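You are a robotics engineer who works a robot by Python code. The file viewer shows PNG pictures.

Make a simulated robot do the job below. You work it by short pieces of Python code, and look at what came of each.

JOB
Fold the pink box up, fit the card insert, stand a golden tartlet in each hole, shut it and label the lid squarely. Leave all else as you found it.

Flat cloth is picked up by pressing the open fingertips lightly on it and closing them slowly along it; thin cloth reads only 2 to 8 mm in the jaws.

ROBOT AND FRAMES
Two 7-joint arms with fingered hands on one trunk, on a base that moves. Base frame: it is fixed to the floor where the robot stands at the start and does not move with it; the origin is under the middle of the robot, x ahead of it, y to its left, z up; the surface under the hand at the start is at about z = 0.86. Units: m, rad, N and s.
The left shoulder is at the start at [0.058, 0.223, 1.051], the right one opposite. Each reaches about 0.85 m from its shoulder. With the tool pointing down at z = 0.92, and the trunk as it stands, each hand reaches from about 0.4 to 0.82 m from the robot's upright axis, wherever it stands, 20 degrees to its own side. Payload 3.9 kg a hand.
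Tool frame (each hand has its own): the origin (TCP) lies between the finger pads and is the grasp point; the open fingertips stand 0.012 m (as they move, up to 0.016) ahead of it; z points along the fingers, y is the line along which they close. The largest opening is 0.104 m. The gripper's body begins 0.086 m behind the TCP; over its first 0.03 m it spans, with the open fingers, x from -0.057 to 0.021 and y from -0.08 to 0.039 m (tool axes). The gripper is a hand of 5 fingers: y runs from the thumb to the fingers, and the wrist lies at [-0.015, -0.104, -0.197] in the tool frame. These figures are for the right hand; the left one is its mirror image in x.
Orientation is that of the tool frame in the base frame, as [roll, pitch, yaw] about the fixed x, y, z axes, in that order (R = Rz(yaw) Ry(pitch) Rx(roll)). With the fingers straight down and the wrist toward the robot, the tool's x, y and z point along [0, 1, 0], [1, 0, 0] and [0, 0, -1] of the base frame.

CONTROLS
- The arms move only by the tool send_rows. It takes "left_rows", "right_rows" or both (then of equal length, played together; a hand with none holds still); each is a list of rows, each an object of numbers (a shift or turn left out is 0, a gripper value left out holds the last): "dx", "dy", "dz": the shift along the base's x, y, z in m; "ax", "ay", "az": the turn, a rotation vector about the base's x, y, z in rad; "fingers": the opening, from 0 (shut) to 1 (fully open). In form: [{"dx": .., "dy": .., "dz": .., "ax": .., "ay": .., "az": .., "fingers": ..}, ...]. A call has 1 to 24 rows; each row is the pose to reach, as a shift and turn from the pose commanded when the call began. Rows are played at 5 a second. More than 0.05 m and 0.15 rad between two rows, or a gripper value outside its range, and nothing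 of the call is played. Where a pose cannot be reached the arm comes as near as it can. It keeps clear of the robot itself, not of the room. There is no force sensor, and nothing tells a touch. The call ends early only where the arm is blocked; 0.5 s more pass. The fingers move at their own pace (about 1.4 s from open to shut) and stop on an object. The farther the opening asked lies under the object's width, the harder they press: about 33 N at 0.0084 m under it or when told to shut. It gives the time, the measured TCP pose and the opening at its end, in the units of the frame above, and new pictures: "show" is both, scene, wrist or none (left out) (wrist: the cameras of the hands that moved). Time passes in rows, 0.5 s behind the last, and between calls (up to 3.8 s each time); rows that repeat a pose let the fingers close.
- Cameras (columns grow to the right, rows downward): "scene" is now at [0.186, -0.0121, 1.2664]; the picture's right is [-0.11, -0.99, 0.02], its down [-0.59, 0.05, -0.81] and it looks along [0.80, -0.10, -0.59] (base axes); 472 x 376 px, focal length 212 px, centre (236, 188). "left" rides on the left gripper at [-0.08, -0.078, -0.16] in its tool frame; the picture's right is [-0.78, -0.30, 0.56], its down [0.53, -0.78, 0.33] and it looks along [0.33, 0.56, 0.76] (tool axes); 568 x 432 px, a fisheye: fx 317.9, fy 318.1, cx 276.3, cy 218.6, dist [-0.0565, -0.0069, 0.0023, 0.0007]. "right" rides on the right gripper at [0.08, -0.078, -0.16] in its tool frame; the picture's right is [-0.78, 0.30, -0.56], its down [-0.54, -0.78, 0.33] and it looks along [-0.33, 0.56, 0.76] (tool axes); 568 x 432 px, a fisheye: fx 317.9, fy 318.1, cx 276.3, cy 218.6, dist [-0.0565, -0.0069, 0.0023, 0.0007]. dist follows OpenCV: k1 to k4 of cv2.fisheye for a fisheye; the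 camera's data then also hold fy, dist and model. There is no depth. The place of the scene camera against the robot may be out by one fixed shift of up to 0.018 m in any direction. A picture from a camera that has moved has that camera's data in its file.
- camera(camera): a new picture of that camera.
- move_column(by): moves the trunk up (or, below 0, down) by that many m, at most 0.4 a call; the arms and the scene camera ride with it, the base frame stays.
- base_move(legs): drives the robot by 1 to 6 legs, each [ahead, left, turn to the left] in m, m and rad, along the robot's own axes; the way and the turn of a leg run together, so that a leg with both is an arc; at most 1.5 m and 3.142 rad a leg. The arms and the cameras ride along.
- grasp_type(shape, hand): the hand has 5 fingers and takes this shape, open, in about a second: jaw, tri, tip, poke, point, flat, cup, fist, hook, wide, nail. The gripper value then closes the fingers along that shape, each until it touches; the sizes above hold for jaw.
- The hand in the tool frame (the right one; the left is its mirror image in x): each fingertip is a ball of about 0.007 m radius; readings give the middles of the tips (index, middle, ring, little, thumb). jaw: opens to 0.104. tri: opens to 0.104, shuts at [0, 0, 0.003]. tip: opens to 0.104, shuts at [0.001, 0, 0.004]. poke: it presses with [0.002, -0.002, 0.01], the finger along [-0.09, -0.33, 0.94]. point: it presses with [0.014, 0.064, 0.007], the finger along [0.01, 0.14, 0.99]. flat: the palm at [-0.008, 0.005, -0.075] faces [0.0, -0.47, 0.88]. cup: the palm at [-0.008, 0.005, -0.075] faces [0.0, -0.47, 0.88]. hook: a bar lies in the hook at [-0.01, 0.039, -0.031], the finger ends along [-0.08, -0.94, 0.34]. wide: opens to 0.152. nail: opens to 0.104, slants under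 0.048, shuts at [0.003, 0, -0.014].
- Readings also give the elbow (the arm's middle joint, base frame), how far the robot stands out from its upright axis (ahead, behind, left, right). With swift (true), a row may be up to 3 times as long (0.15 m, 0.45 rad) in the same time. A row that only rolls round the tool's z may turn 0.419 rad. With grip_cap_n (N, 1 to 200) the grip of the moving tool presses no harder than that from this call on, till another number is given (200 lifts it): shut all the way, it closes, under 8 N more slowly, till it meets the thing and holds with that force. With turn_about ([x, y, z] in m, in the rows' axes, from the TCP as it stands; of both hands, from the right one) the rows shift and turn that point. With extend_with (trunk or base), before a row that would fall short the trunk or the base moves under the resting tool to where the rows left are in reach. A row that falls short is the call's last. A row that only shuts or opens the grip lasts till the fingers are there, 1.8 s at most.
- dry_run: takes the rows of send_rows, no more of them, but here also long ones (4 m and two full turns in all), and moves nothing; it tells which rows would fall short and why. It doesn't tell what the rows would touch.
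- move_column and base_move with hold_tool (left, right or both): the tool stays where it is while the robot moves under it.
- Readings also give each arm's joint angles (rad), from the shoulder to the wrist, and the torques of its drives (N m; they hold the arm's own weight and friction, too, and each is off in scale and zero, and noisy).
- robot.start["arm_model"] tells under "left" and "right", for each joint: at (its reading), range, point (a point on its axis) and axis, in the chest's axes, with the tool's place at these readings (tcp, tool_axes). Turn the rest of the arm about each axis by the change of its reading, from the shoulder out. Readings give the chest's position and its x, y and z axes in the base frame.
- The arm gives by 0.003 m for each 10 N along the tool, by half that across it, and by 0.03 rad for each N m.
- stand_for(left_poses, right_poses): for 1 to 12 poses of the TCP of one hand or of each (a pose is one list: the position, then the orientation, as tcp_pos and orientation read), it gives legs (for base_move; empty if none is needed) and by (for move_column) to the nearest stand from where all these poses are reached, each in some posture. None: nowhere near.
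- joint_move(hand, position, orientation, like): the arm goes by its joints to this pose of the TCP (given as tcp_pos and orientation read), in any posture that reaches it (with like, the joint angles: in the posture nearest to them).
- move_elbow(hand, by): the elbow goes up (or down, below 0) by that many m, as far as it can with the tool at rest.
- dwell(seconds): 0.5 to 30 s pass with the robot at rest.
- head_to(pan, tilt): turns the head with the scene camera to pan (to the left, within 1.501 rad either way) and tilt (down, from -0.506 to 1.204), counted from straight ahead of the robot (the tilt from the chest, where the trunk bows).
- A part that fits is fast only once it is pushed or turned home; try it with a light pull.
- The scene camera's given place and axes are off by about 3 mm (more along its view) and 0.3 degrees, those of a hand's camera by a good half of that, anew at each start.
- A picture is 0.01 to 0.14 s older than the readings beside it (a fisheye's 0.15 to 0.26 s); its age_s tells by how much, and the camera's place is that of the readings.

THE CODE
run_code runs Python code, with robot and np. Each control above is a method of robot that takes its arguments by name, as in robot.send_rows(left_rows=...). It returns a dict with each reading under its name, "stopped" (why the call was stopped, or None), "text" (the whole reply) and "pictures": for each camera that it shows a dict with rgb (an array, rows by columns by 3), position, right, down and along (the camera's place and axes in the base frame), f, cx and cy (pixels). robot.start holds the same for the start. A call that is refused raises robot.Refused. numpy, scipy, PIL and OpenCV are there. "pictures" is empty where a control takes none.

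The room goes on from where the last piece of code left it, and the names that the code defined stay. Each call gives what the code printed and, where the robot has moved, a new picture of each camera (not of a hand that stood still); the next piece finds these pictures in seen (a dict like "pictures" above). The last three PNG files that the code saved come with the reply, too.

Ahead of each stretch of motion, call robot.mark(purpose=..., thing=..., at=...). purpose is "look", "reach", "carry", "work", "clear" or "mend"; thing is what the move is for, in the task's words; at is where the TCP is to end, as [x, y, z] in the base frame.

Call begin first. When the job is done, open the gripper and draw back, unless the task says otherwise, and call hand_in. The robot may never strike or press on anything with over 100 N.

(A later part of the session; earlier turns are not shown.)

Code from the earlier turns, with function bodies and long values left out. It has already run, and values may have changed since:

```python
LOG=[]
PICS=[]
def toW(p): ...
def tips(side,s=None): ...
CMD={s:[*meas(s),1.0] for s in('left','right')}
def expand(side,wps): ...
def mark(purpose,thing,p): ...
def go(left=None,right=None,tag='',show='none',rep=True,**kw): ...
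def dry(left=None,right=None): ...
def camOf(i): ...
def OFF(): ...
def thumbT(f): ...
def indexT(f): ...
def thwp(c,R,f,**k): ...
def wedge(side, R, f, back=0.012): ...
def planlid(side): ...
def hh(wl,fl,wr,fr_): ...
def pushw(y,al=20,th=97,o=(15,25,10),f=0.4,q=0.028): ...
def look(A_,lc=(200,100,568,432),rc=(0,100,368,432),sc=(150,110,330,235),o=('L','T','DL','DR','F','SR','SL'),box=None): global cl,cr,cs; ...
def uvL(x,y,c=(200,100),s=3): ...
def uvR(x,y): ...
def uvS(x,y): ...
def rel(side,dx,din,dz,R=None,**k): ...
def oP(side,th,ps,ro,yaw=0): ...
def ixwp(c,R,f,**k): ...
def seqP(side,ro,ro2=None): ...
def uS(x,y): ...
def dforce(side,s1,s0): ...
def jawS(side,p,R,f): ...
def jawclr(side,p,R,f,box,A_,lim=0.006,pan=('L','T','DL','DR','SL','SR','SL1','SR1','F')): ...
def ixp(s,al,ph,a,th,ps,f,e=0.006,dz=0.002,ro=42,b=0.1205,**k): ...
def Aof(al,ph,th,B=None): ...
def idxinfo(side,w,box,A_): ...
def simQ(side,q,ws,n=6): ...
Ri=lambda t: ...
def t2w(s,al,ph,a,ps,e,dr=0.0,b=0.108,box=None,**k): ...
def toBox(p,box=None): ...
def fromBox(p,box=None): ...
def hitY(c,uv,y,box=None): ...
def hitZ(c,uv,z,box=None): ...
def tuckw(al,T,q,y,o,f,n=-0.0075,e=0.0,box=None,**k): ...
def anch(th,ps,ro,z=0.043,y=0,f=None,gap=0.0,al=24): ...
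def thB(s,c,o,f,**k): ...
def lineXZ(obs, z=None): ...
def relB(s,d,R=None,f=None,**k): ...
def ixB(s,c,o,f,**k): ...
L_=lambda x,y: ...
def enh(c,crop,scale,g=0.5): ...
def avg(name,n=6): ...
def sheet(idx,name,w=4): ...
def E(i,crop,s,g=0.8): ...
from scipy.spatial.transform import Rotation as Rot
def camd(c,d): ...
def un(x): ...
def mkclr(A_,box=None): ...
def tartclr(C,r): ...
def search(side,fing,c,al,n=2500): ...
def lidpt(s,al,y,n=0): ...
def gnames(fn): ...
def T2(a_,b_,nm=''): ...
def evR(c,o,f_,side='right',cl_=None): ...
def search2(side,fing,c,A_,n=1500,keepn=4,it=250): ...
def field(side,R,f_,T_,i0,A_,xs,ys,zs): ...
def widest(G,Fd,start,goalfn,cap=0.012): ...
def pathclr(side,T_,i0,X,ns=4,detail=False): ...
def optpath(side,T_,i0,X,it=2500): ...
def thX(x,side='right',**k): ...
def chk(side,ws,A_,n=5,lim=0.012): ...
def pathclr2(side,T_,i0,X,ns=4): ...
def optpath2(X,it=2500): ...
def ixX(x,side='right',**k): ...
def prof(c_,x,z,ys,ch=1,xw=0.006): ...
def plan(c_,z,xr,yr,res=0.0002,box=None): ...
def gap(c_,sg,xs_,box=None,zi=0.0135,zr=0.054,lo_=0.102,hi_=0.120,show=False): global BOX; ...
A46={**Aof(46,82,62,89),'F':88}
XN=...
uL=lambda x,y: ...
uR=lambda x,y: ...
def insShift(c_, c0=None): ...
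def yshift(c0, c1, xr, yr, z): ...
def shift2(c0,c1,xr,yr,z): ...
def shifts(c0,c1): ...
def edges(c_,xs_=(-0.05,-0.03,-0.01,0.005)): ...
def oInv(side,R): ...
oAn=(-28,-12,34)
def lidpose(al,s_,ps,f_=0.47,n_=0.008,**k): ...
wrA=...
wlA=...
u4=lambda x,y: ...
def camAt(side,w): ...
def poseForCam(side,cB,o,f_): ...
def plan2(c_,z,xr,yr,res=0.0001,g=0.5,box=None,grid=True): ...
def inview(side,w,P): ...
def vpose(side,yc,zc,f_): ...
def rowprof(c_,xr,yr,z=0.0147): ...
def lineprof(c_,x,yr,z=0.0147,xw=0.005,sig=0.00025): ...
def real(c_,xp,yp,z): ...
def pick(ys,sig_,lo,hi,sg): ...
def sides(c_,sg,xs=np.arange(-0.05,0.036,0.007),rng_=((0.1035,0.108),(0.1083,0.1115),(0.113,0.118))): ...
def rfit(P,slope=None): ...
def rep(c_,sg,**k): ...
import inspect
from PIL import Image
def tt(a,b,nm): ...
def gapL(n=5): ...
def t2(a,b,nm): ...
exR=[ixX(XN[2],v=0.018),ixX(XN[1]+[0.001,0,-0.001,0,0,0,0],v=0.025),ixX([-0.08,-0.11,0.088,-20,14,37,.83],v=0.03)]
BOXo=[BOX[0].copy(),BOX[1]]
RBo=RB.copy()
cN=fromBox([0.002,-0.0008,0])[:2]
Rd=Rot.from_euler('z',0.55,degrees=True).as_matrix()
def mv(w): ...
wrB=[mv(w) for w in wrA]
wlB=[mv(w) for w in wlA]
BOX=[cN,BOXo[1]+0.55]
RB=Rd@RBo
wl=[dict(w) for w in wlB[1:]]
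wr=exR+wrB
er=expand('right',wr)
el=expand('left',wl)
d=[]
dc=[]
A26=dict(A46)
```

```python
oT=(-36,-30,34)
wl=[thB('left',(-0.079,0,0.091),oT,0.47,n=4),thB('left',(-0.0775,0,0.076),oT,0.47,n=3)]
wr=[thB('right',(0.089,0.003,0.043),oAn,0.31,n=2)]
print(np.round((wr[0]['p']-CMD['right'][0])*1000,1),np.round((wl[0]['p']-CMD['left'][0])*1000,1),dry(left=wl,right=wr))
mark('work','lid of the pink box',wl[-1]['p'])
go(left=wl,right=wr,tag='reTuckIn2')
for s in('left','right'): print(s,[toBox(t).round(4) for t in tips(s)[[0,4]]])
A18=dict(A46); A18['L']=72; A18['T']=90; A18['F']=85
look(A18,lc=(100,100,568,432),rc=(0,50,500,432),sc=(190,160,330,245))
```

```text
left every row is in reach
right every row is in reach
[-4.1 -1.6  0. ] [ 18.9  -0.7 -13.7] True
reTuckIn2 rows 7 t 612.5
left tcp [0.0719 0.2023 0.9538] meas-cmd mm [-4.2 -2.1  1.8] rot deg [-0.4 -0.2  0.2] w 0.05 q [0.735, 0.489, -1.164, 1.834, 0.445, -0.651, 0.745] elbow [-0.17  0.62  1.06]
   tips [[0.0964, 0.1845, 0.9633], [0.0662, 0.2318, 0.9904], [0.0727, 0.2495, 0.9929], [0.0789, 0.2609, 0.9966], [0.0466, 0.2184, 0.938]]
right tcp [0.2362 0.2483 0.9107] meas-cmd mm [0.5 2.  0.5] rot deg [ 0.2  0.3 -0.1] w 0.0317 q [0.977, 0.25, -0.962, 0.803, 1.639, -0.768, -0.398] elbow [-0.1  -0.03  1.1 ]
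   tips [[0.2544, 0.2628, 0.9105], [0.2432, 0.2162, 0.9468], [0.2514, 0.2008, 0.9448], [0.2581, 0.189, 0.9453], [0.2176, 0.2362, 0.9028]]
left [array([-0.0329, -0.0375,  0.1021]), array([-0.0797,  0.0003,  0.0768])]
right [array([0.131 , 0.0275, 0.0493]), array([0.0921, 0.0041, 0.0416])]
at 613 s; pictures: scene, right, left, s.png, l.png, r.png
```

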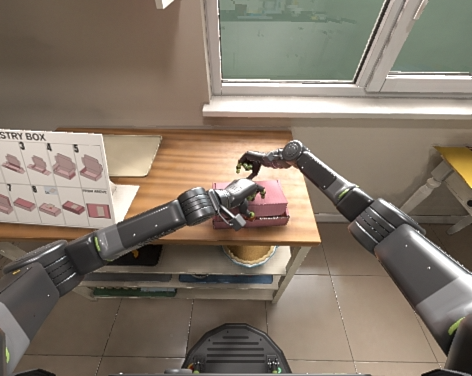

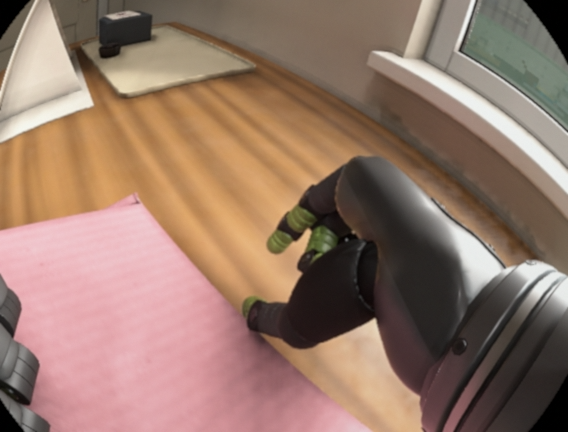

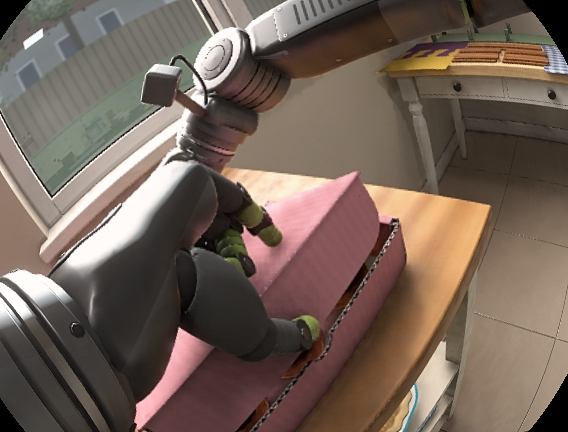

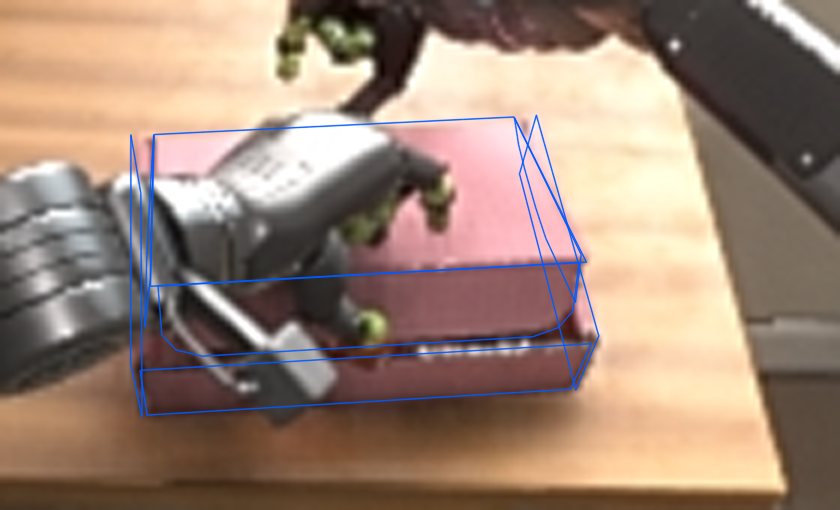

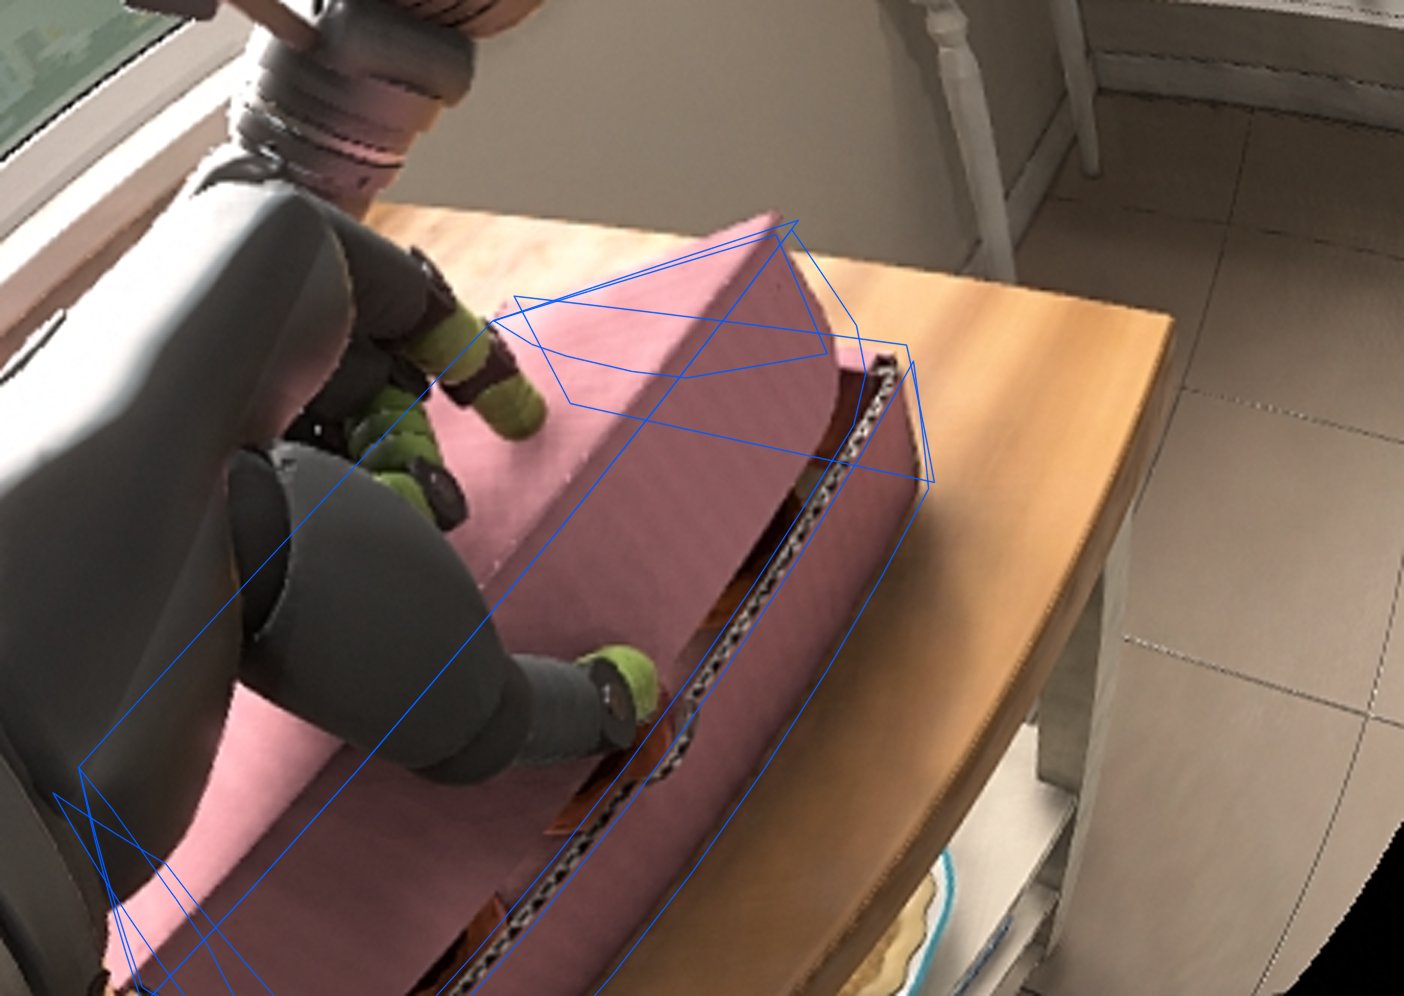

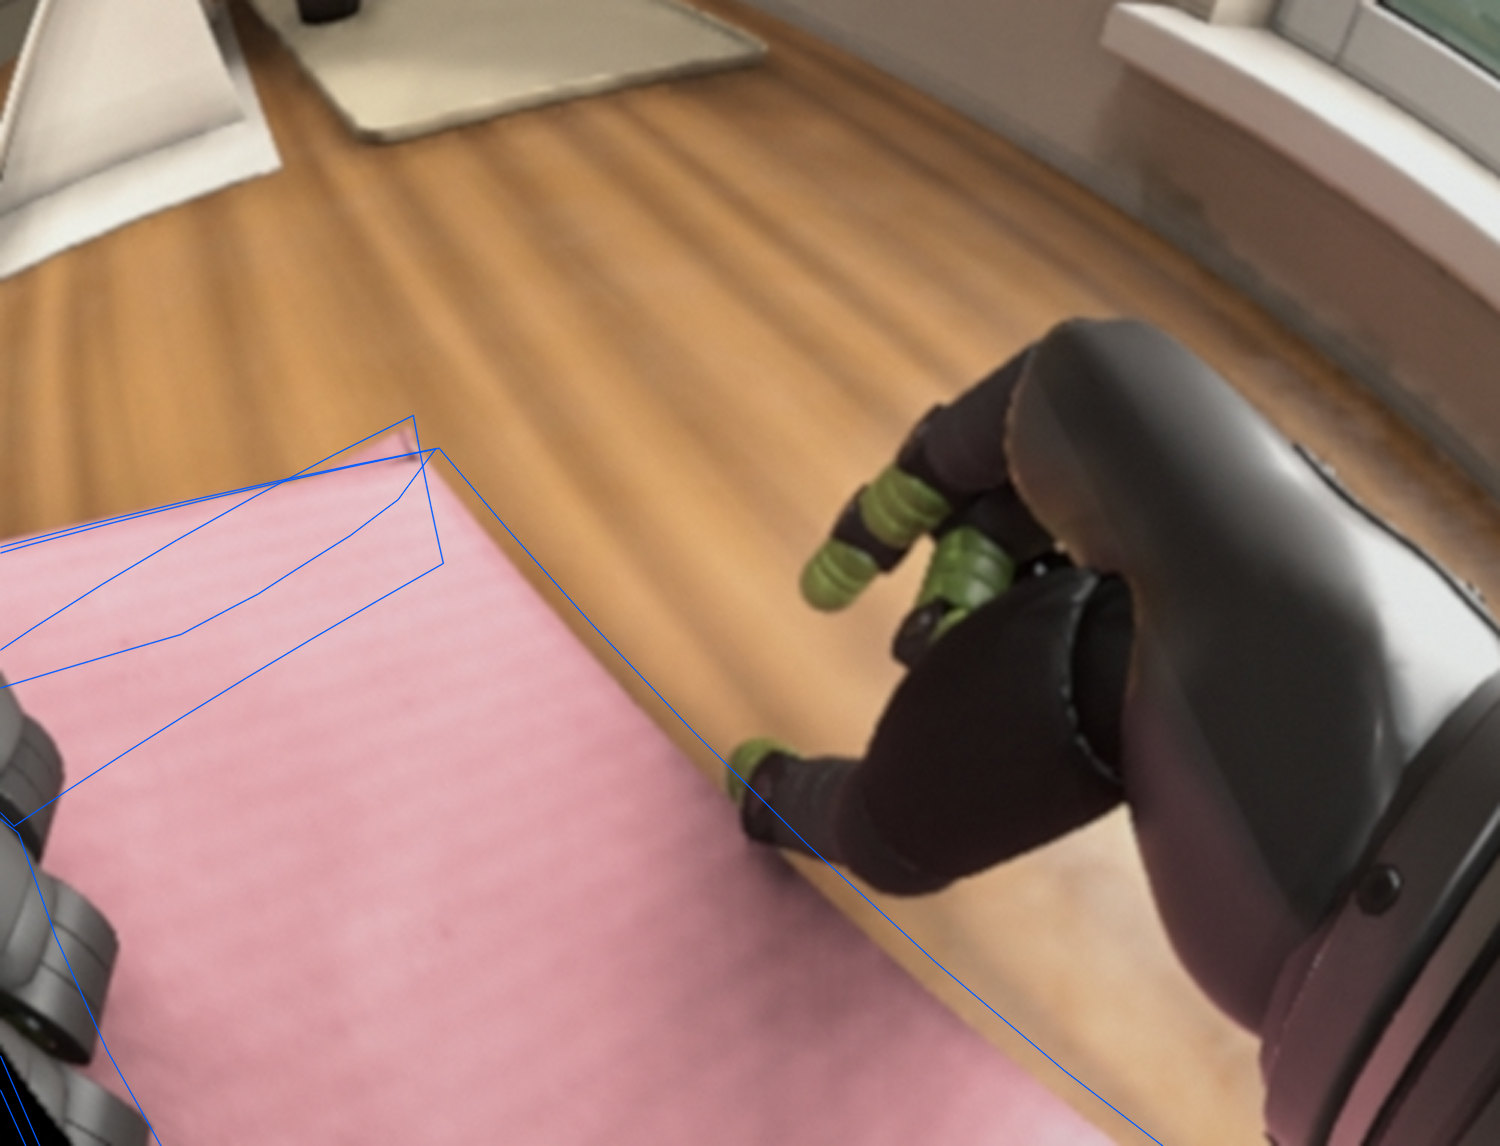

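```python
wl=[thB('left',(-0.076,0,0.066),oT,0.47,n=3),thB('left',(-0.080,0,0.060),oT,0.47,n=2)]
mark('work','lid of the pink box',wl[-1]['p'])
go(left=wl,tag='reLower2')
for s in('left','right'): print(s,[toBox(t).round(4) for t in tips(s)[[0,4]]])
A18['L']=79; A18['T']=85
look(A18,lc=(100,100,568,432),rc=(0,50,500,432),sc=(190,160,330,245))
import os; os.remove('r.png')
```

```text
reLower2 rows 5 t 614.2
left tcp [0.0699 0.202  0.9378] meas-cmd mm [-3.7 -2.2  1.8] rot deg [-0.4 -0.4  0.1] w 0.0491 q [0.7, 0.483, -1.166, 1.81, 0.41, -0.614, 0.738] elbow [-0.19  0.62  1.05]
   tips [[0.0936, 0.1834, 0.9469], [0.0636, 0.2341, 0.9809], [0.0705, 0.2503, 0.9825], [0.0769, 0.2616, 0.9853], [0.0448, 0.2165, 0.9225]]
left [array([-0.0358, -0.0383,  0.0857]), array([-0.0817, -0.0014,  0.0613])]
right [array([0.1316, 0.0274, 0.0494]), array([0.0911, 0.005 , 0.042 ])]
at 614 s; pictures: scene, left, s.png, l.png
```

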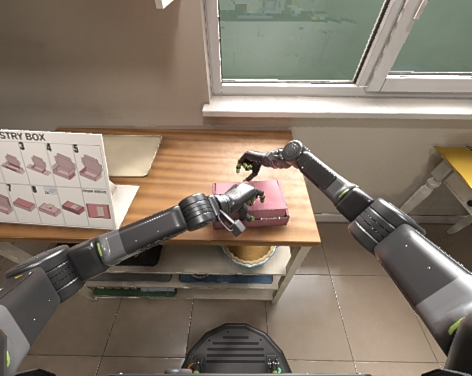

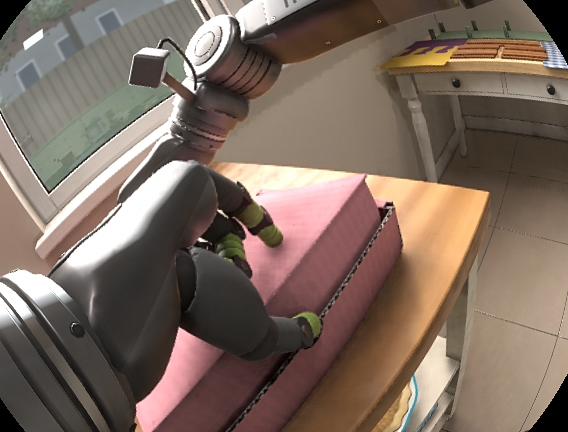

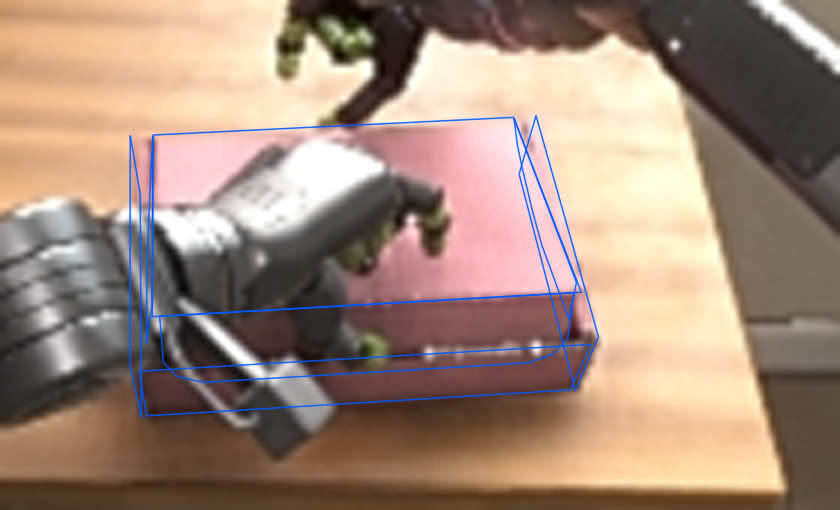

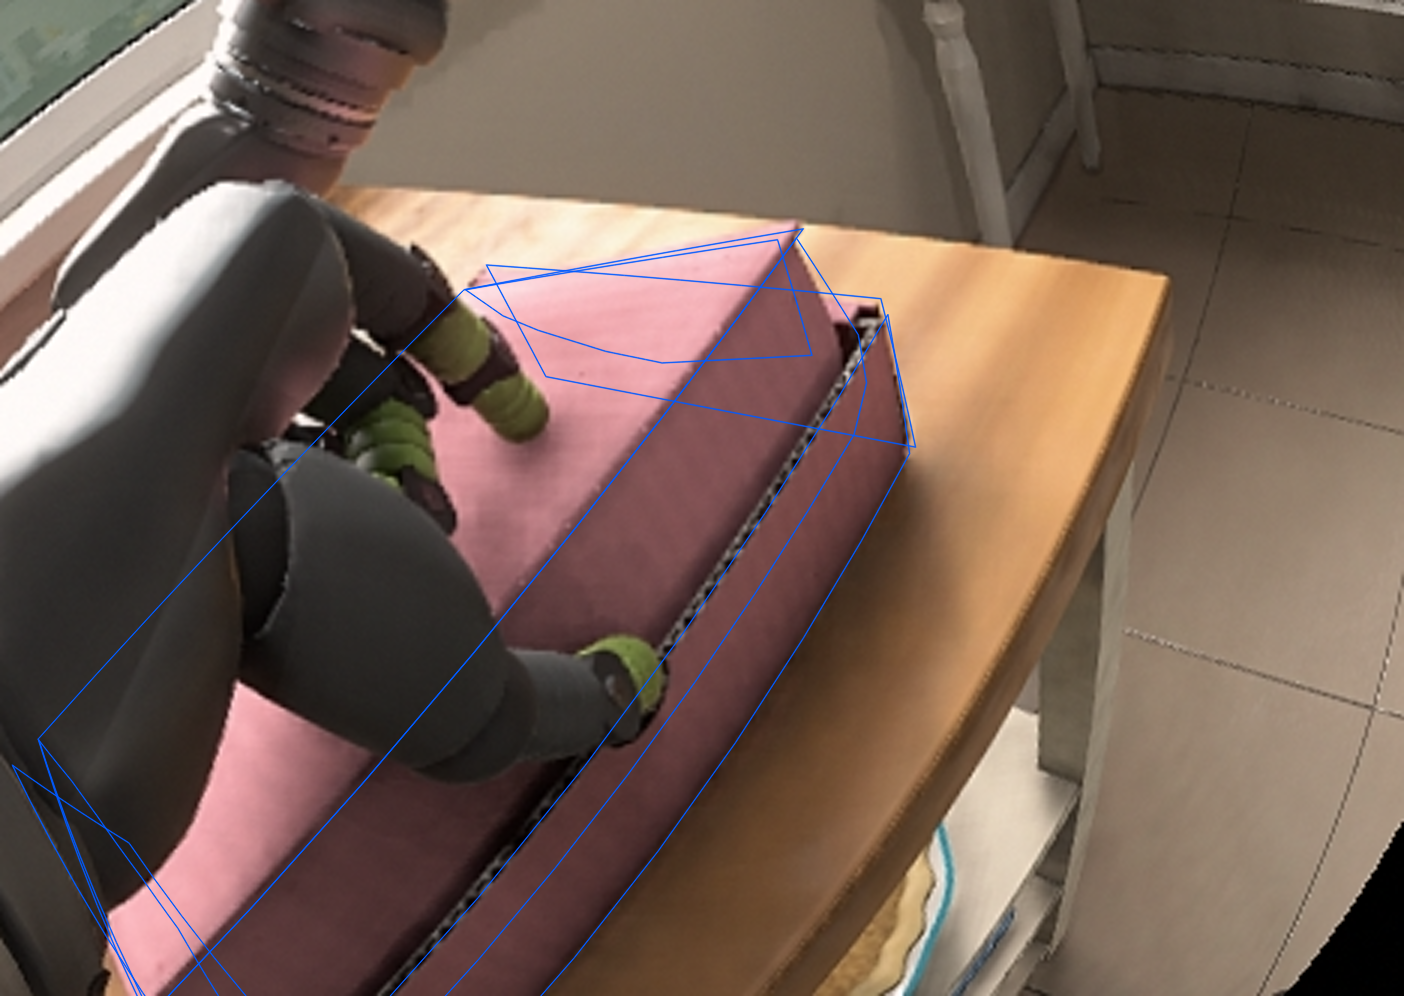

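```python
wl=[thB('left',(-0.084,0,0.063),(-34,-17,33),0.47,n=2),ixB('left',(-0.041,-0.038,0.075),(-29,-6,32),0.47,n=3),ixB('left',(-0.042,-0.038,0.070),(-26,-3,30.5),0.47,n=3),ixB('left',(-0.042,-0.038,0.064),(-25,-2,30),0.47,n=3)]
wr=[thB('right',(0.089,0.003,0.043),oAn,0.31,n=3),thB('right',(0.098,0.003,0.043),oAn,0.31,n=3)]
mark('work','lid of the pink box',wl[-1]['p'])
go(left=wl,right=wr,tag='rePress2')
for s in('left','right'): print(s,[toBox(t).round(4) for t in tips(s)[[0,4]]])
A18['L']=88; A18['T']=88; A18['F']=87
look(A18,lc=(100,100,568,432),rc=(0,50,500,432),sc=(190,160,330,245))
os.remove('r.png')
```

```text
rePress2 rows 11 t 616.9
left tcp [0.0565 0.1937 0.9284] meas-cmd mm [-2.4 -2.2  0.7] rot deg [-0.3 -0.5 -0.1] w 0.0476 q [0.778, 0.412, -1.155, 1.749, 0.675, -0.894, 0.979] elbow [-0.16  0.6   1.06]
   tips [[0.0849, 0.1804, 0.9261], [0.0619, 0.2237, 0.9655], [0.0654, 0.2421, 0.9642], [0.0695, 0.2545, 0.9649], [0.0263, 0.2036, 0.9243]]
right tcp [0.2442 0.2457 0.9096] meas-cmd mm [-0.5 -1.3 -0.6] rot deg [ 0.2  0.2 -0.2] w 0.0337 q [0.993, 0.22, -0.944, 0.733, 1.658, -0.778, -0.45] elbow [-0.09 -0.01  1.11]
   tips [[0.2624, 0.2601, 0.9094], [0.2509, 0.2136, 0.9457], [0.2591, 0.1982, 0.9438], [0.2658, 0.1864, 0.9442], [0.2237, 0.2335, 0.9035]]
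left [array([-0.0447, -0.0407,  0.0649]), array([-0.1012, -0.0127,  0.0631])]
right [array([0.1387, 0.0243, 0.0482]), array([0.098 , 0.0009, 0.0423])]
at 617 s; pictures: scene, right, left, s.png, l.png
```

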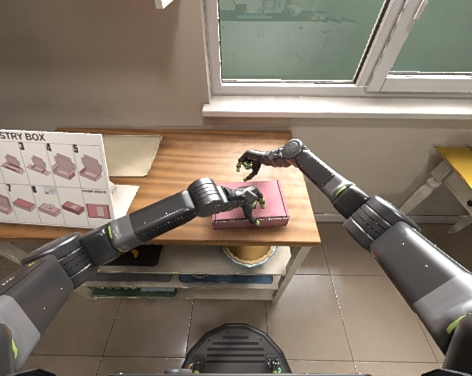

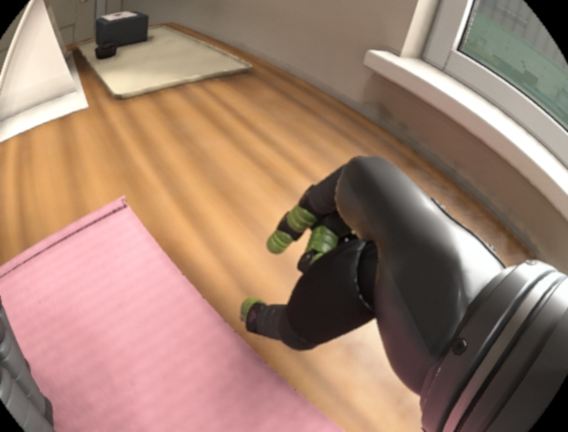

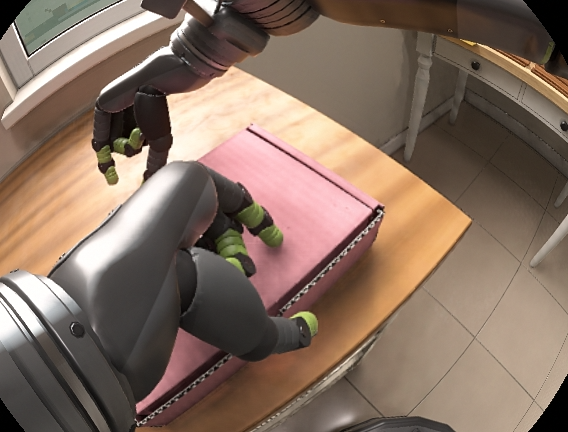

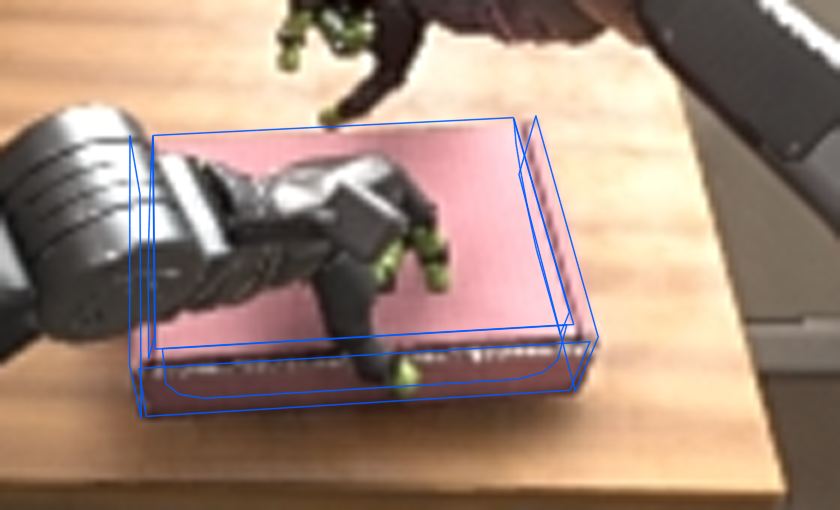

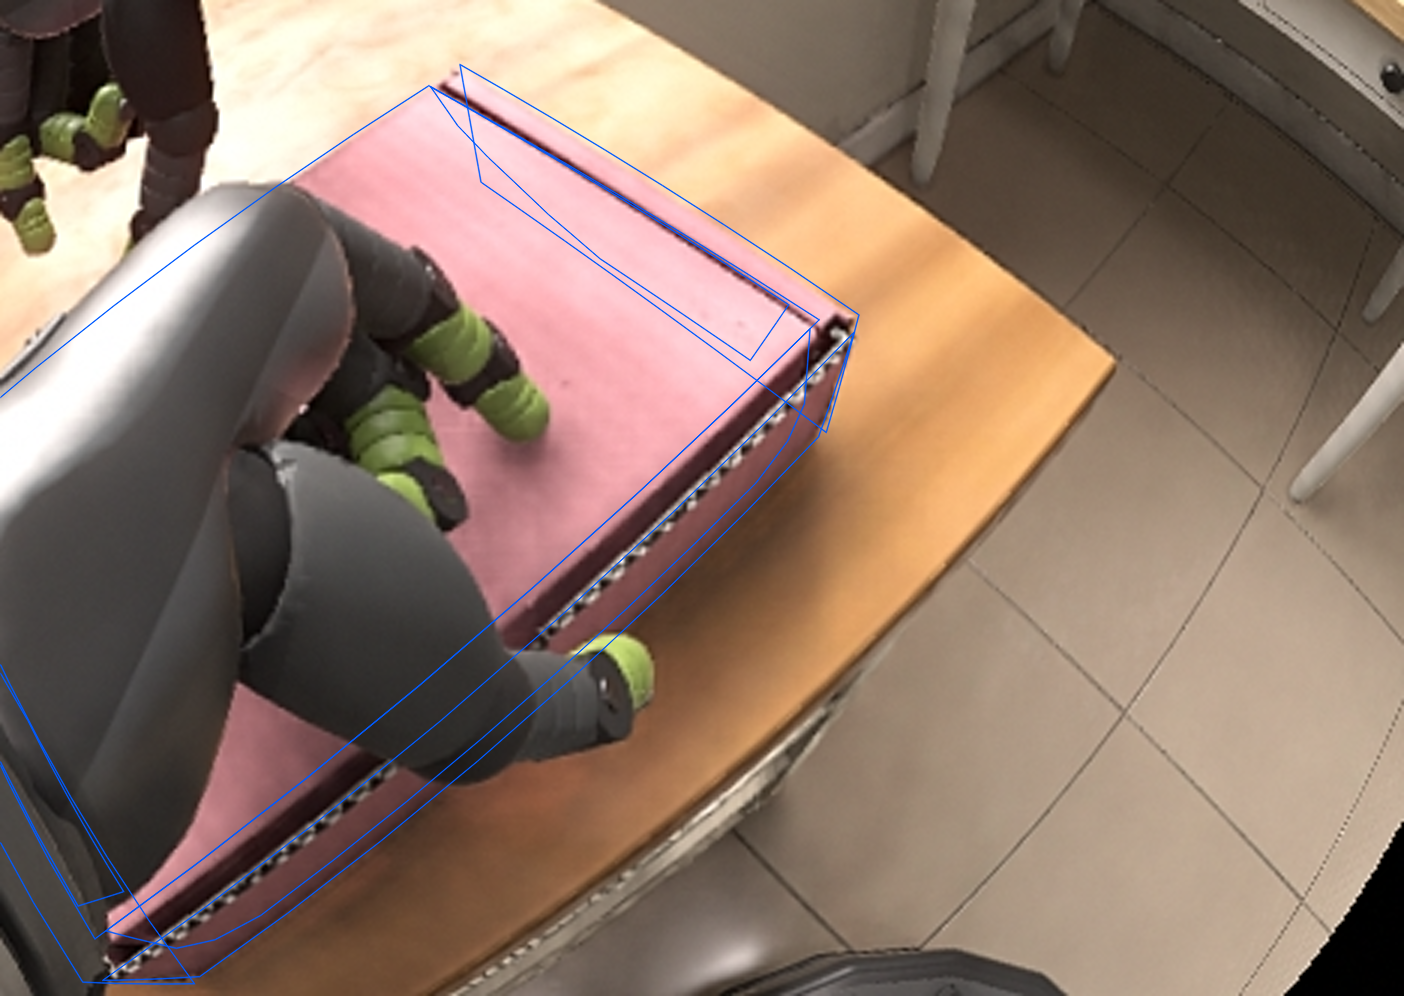

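```python
wl=[ixB('left',(-0.042,-0.038,0.0575),(-25,-2,30),0.47,n=4)]
mark('work','lid of the pink box',wl[-1]['p'])
go(left=wl,tag='lidHome')
for s in('left','right'): print(s,[toBox(t).round(4) for t in tips(s)[[0,4]]])
cl=avg('left',6); cr=avg('right',6)
Image.fromarray(enh(cl,(230,100,420,330),6,0.7)).save('a.png')
Image.fromarray(enh(cl,(120,280,330,432),6,0.6)).save('b.png')
Image.fromarray(enh(cr,(0,170,200,320),6,0.8)).save('c.png')
```

```text
lidHome rows 4 t 618.4
left tcp [0.057  0.1926 0.9242] meas-cmd mm [-2.  -3.2  3. ] rot deg [-0.1 -0.5 -0.2] w 0.0462 q [0.77, 0.408, -1.159, 1.735, 0.668, -0.883, 0.974] elbow [-0.16  0.6   1.06]
   tips [[0.0846, 0.1806, 0.9208], [0.0624, 0.2225, 0.9614], [0.066, 0.2408, 0.9602], [0.0701, 0.2533, 0.9609], [0.0268, 0.2026, 0.9202]]
left [array([-0.045 , -0.0404,  0.0596]), array([-0.1008, -0.0137,  0.059 ])]
right [array([0.1384, 0.0245, 0.0482]), array([0.0977, 0.0012, 0.0423])]
at 618 s; pictures: scene, left, a.png, b.png, c.png
```

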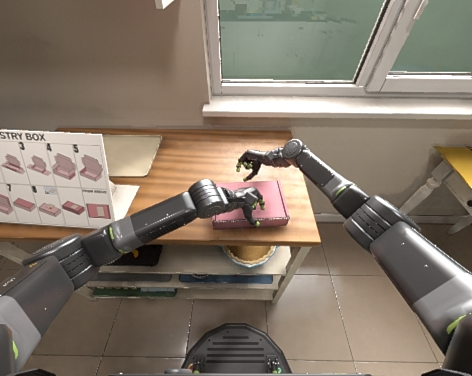

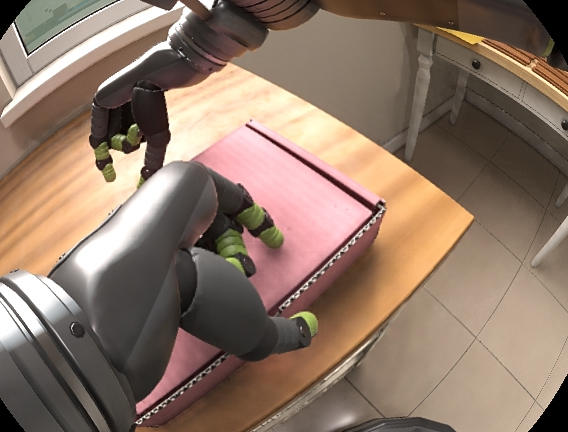

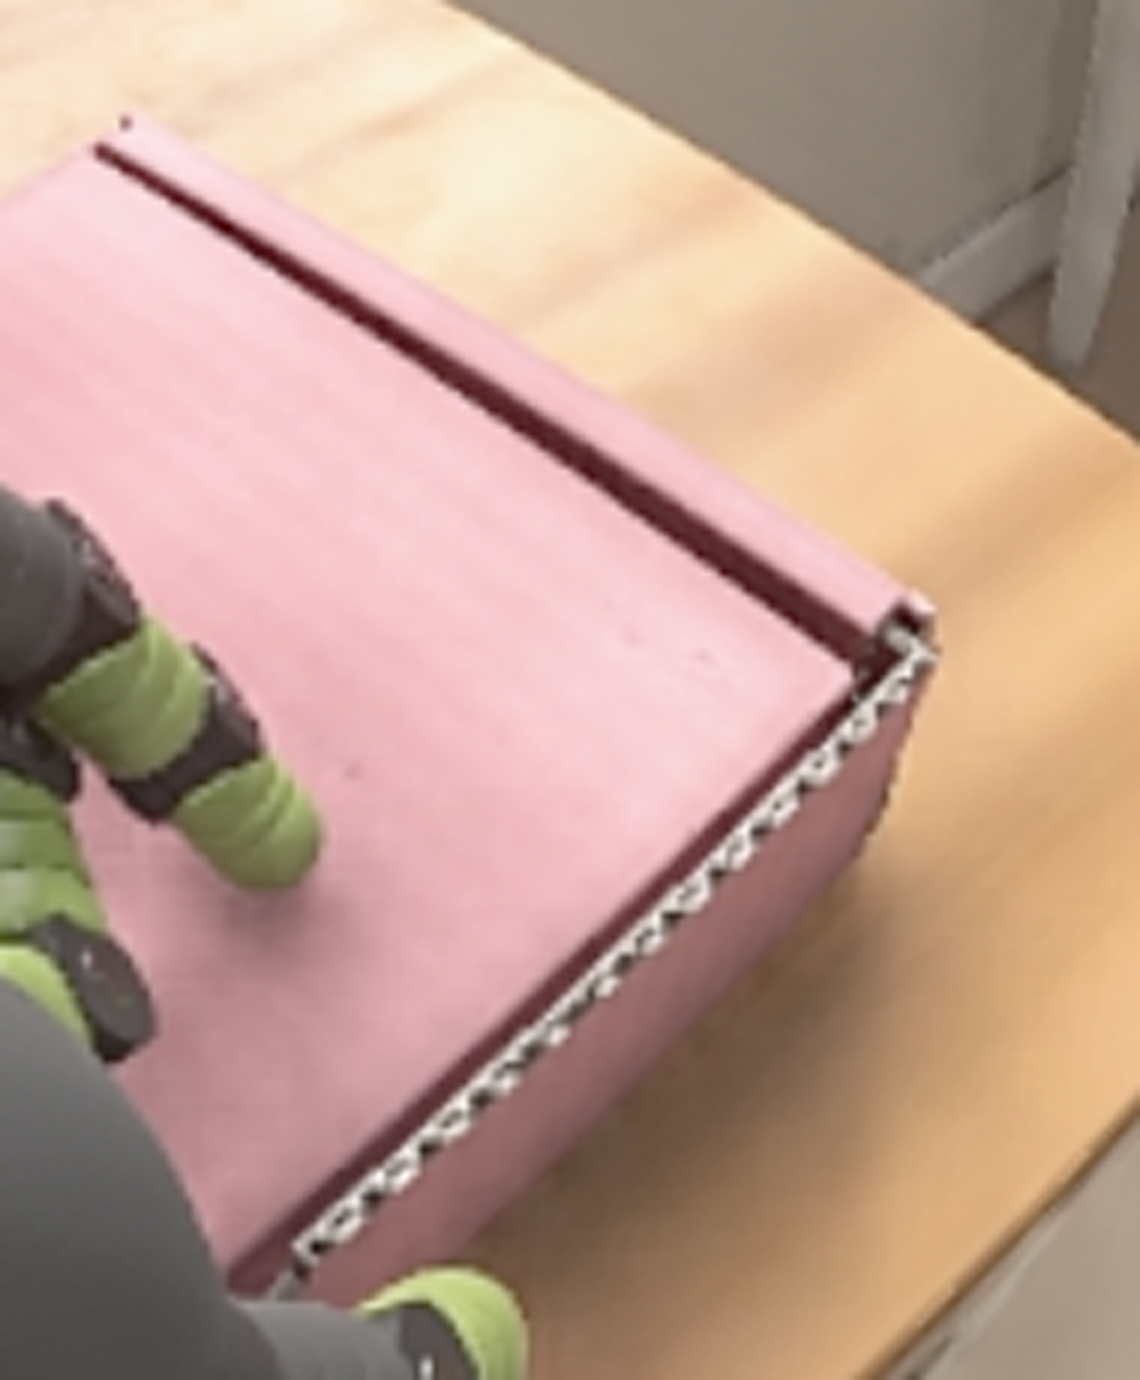

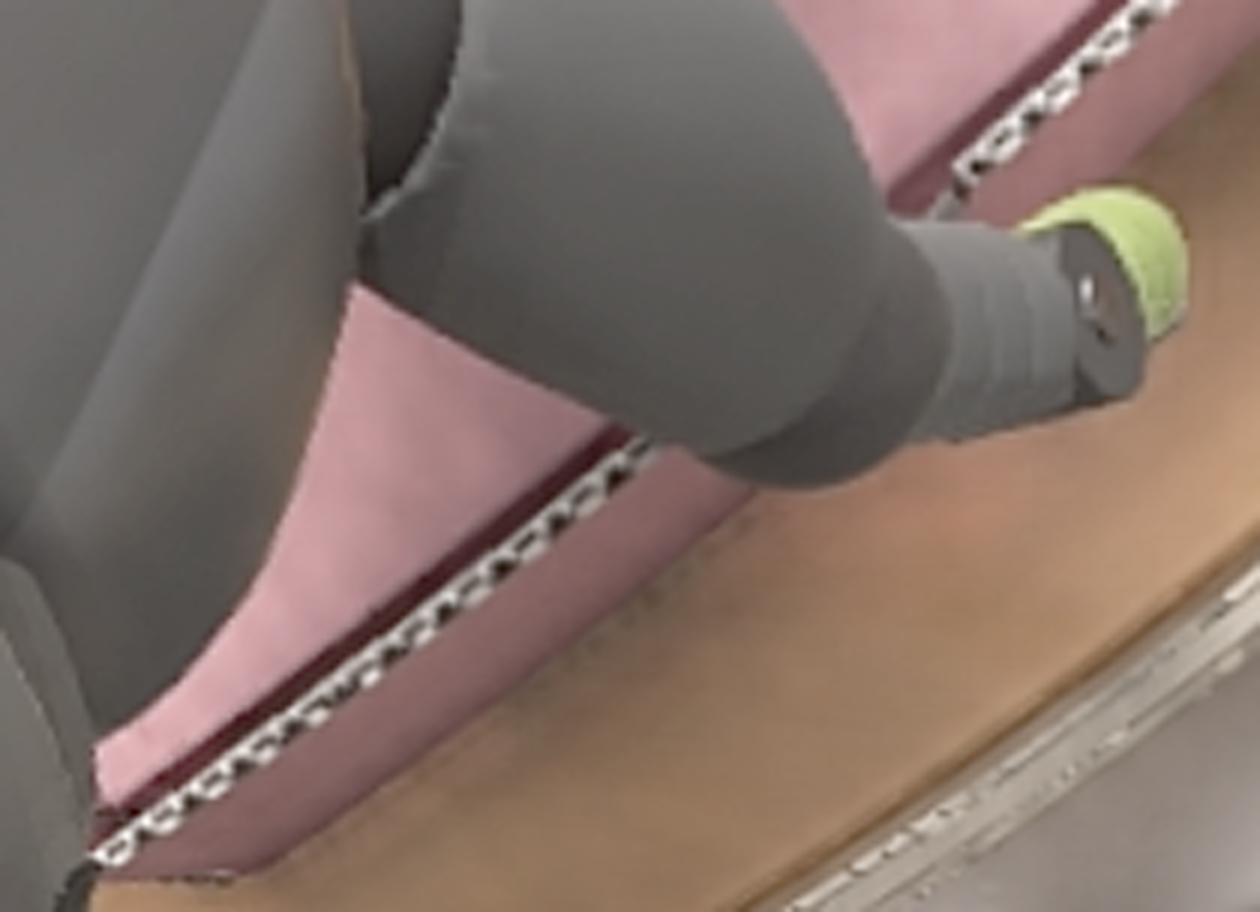

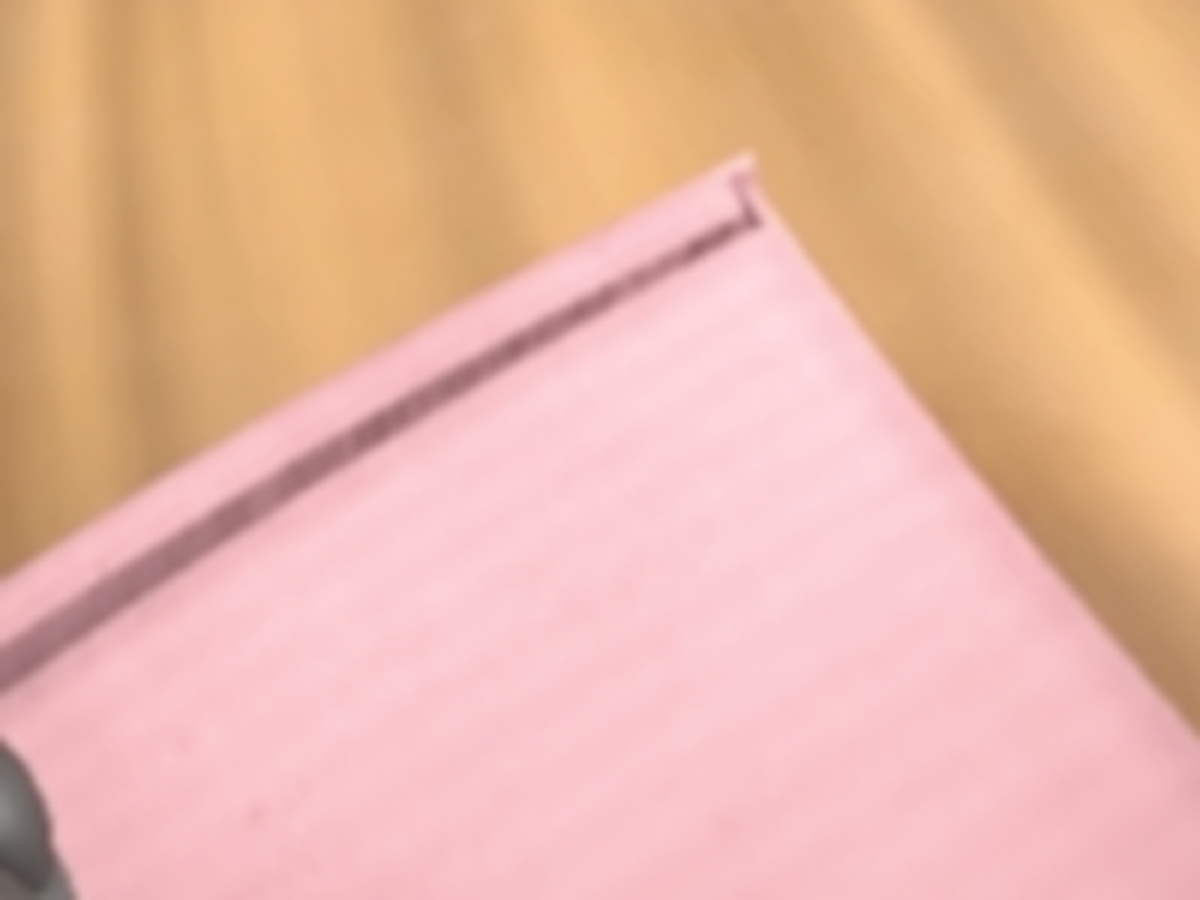

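```python
for i,nm in((295,'a.png'),(297,'b.png'),(276,'c.png')):
    c=camOf(i); print(i,PICS[i][:2],c['position'])
    Image.fromarray(enh(c,(0,0,568,432),2,0.8)).save(nm)
```

```text
295 ('snap', 'left') [0.3991 1.0503 1.0929]
297 ('snap', 'left') [0.4041 1.0496 1.0573]
276 ('snap', 'right') [0.2484 0.7531 1.0594]
at 618 s; pictures: a.png, b.png, c.png
```

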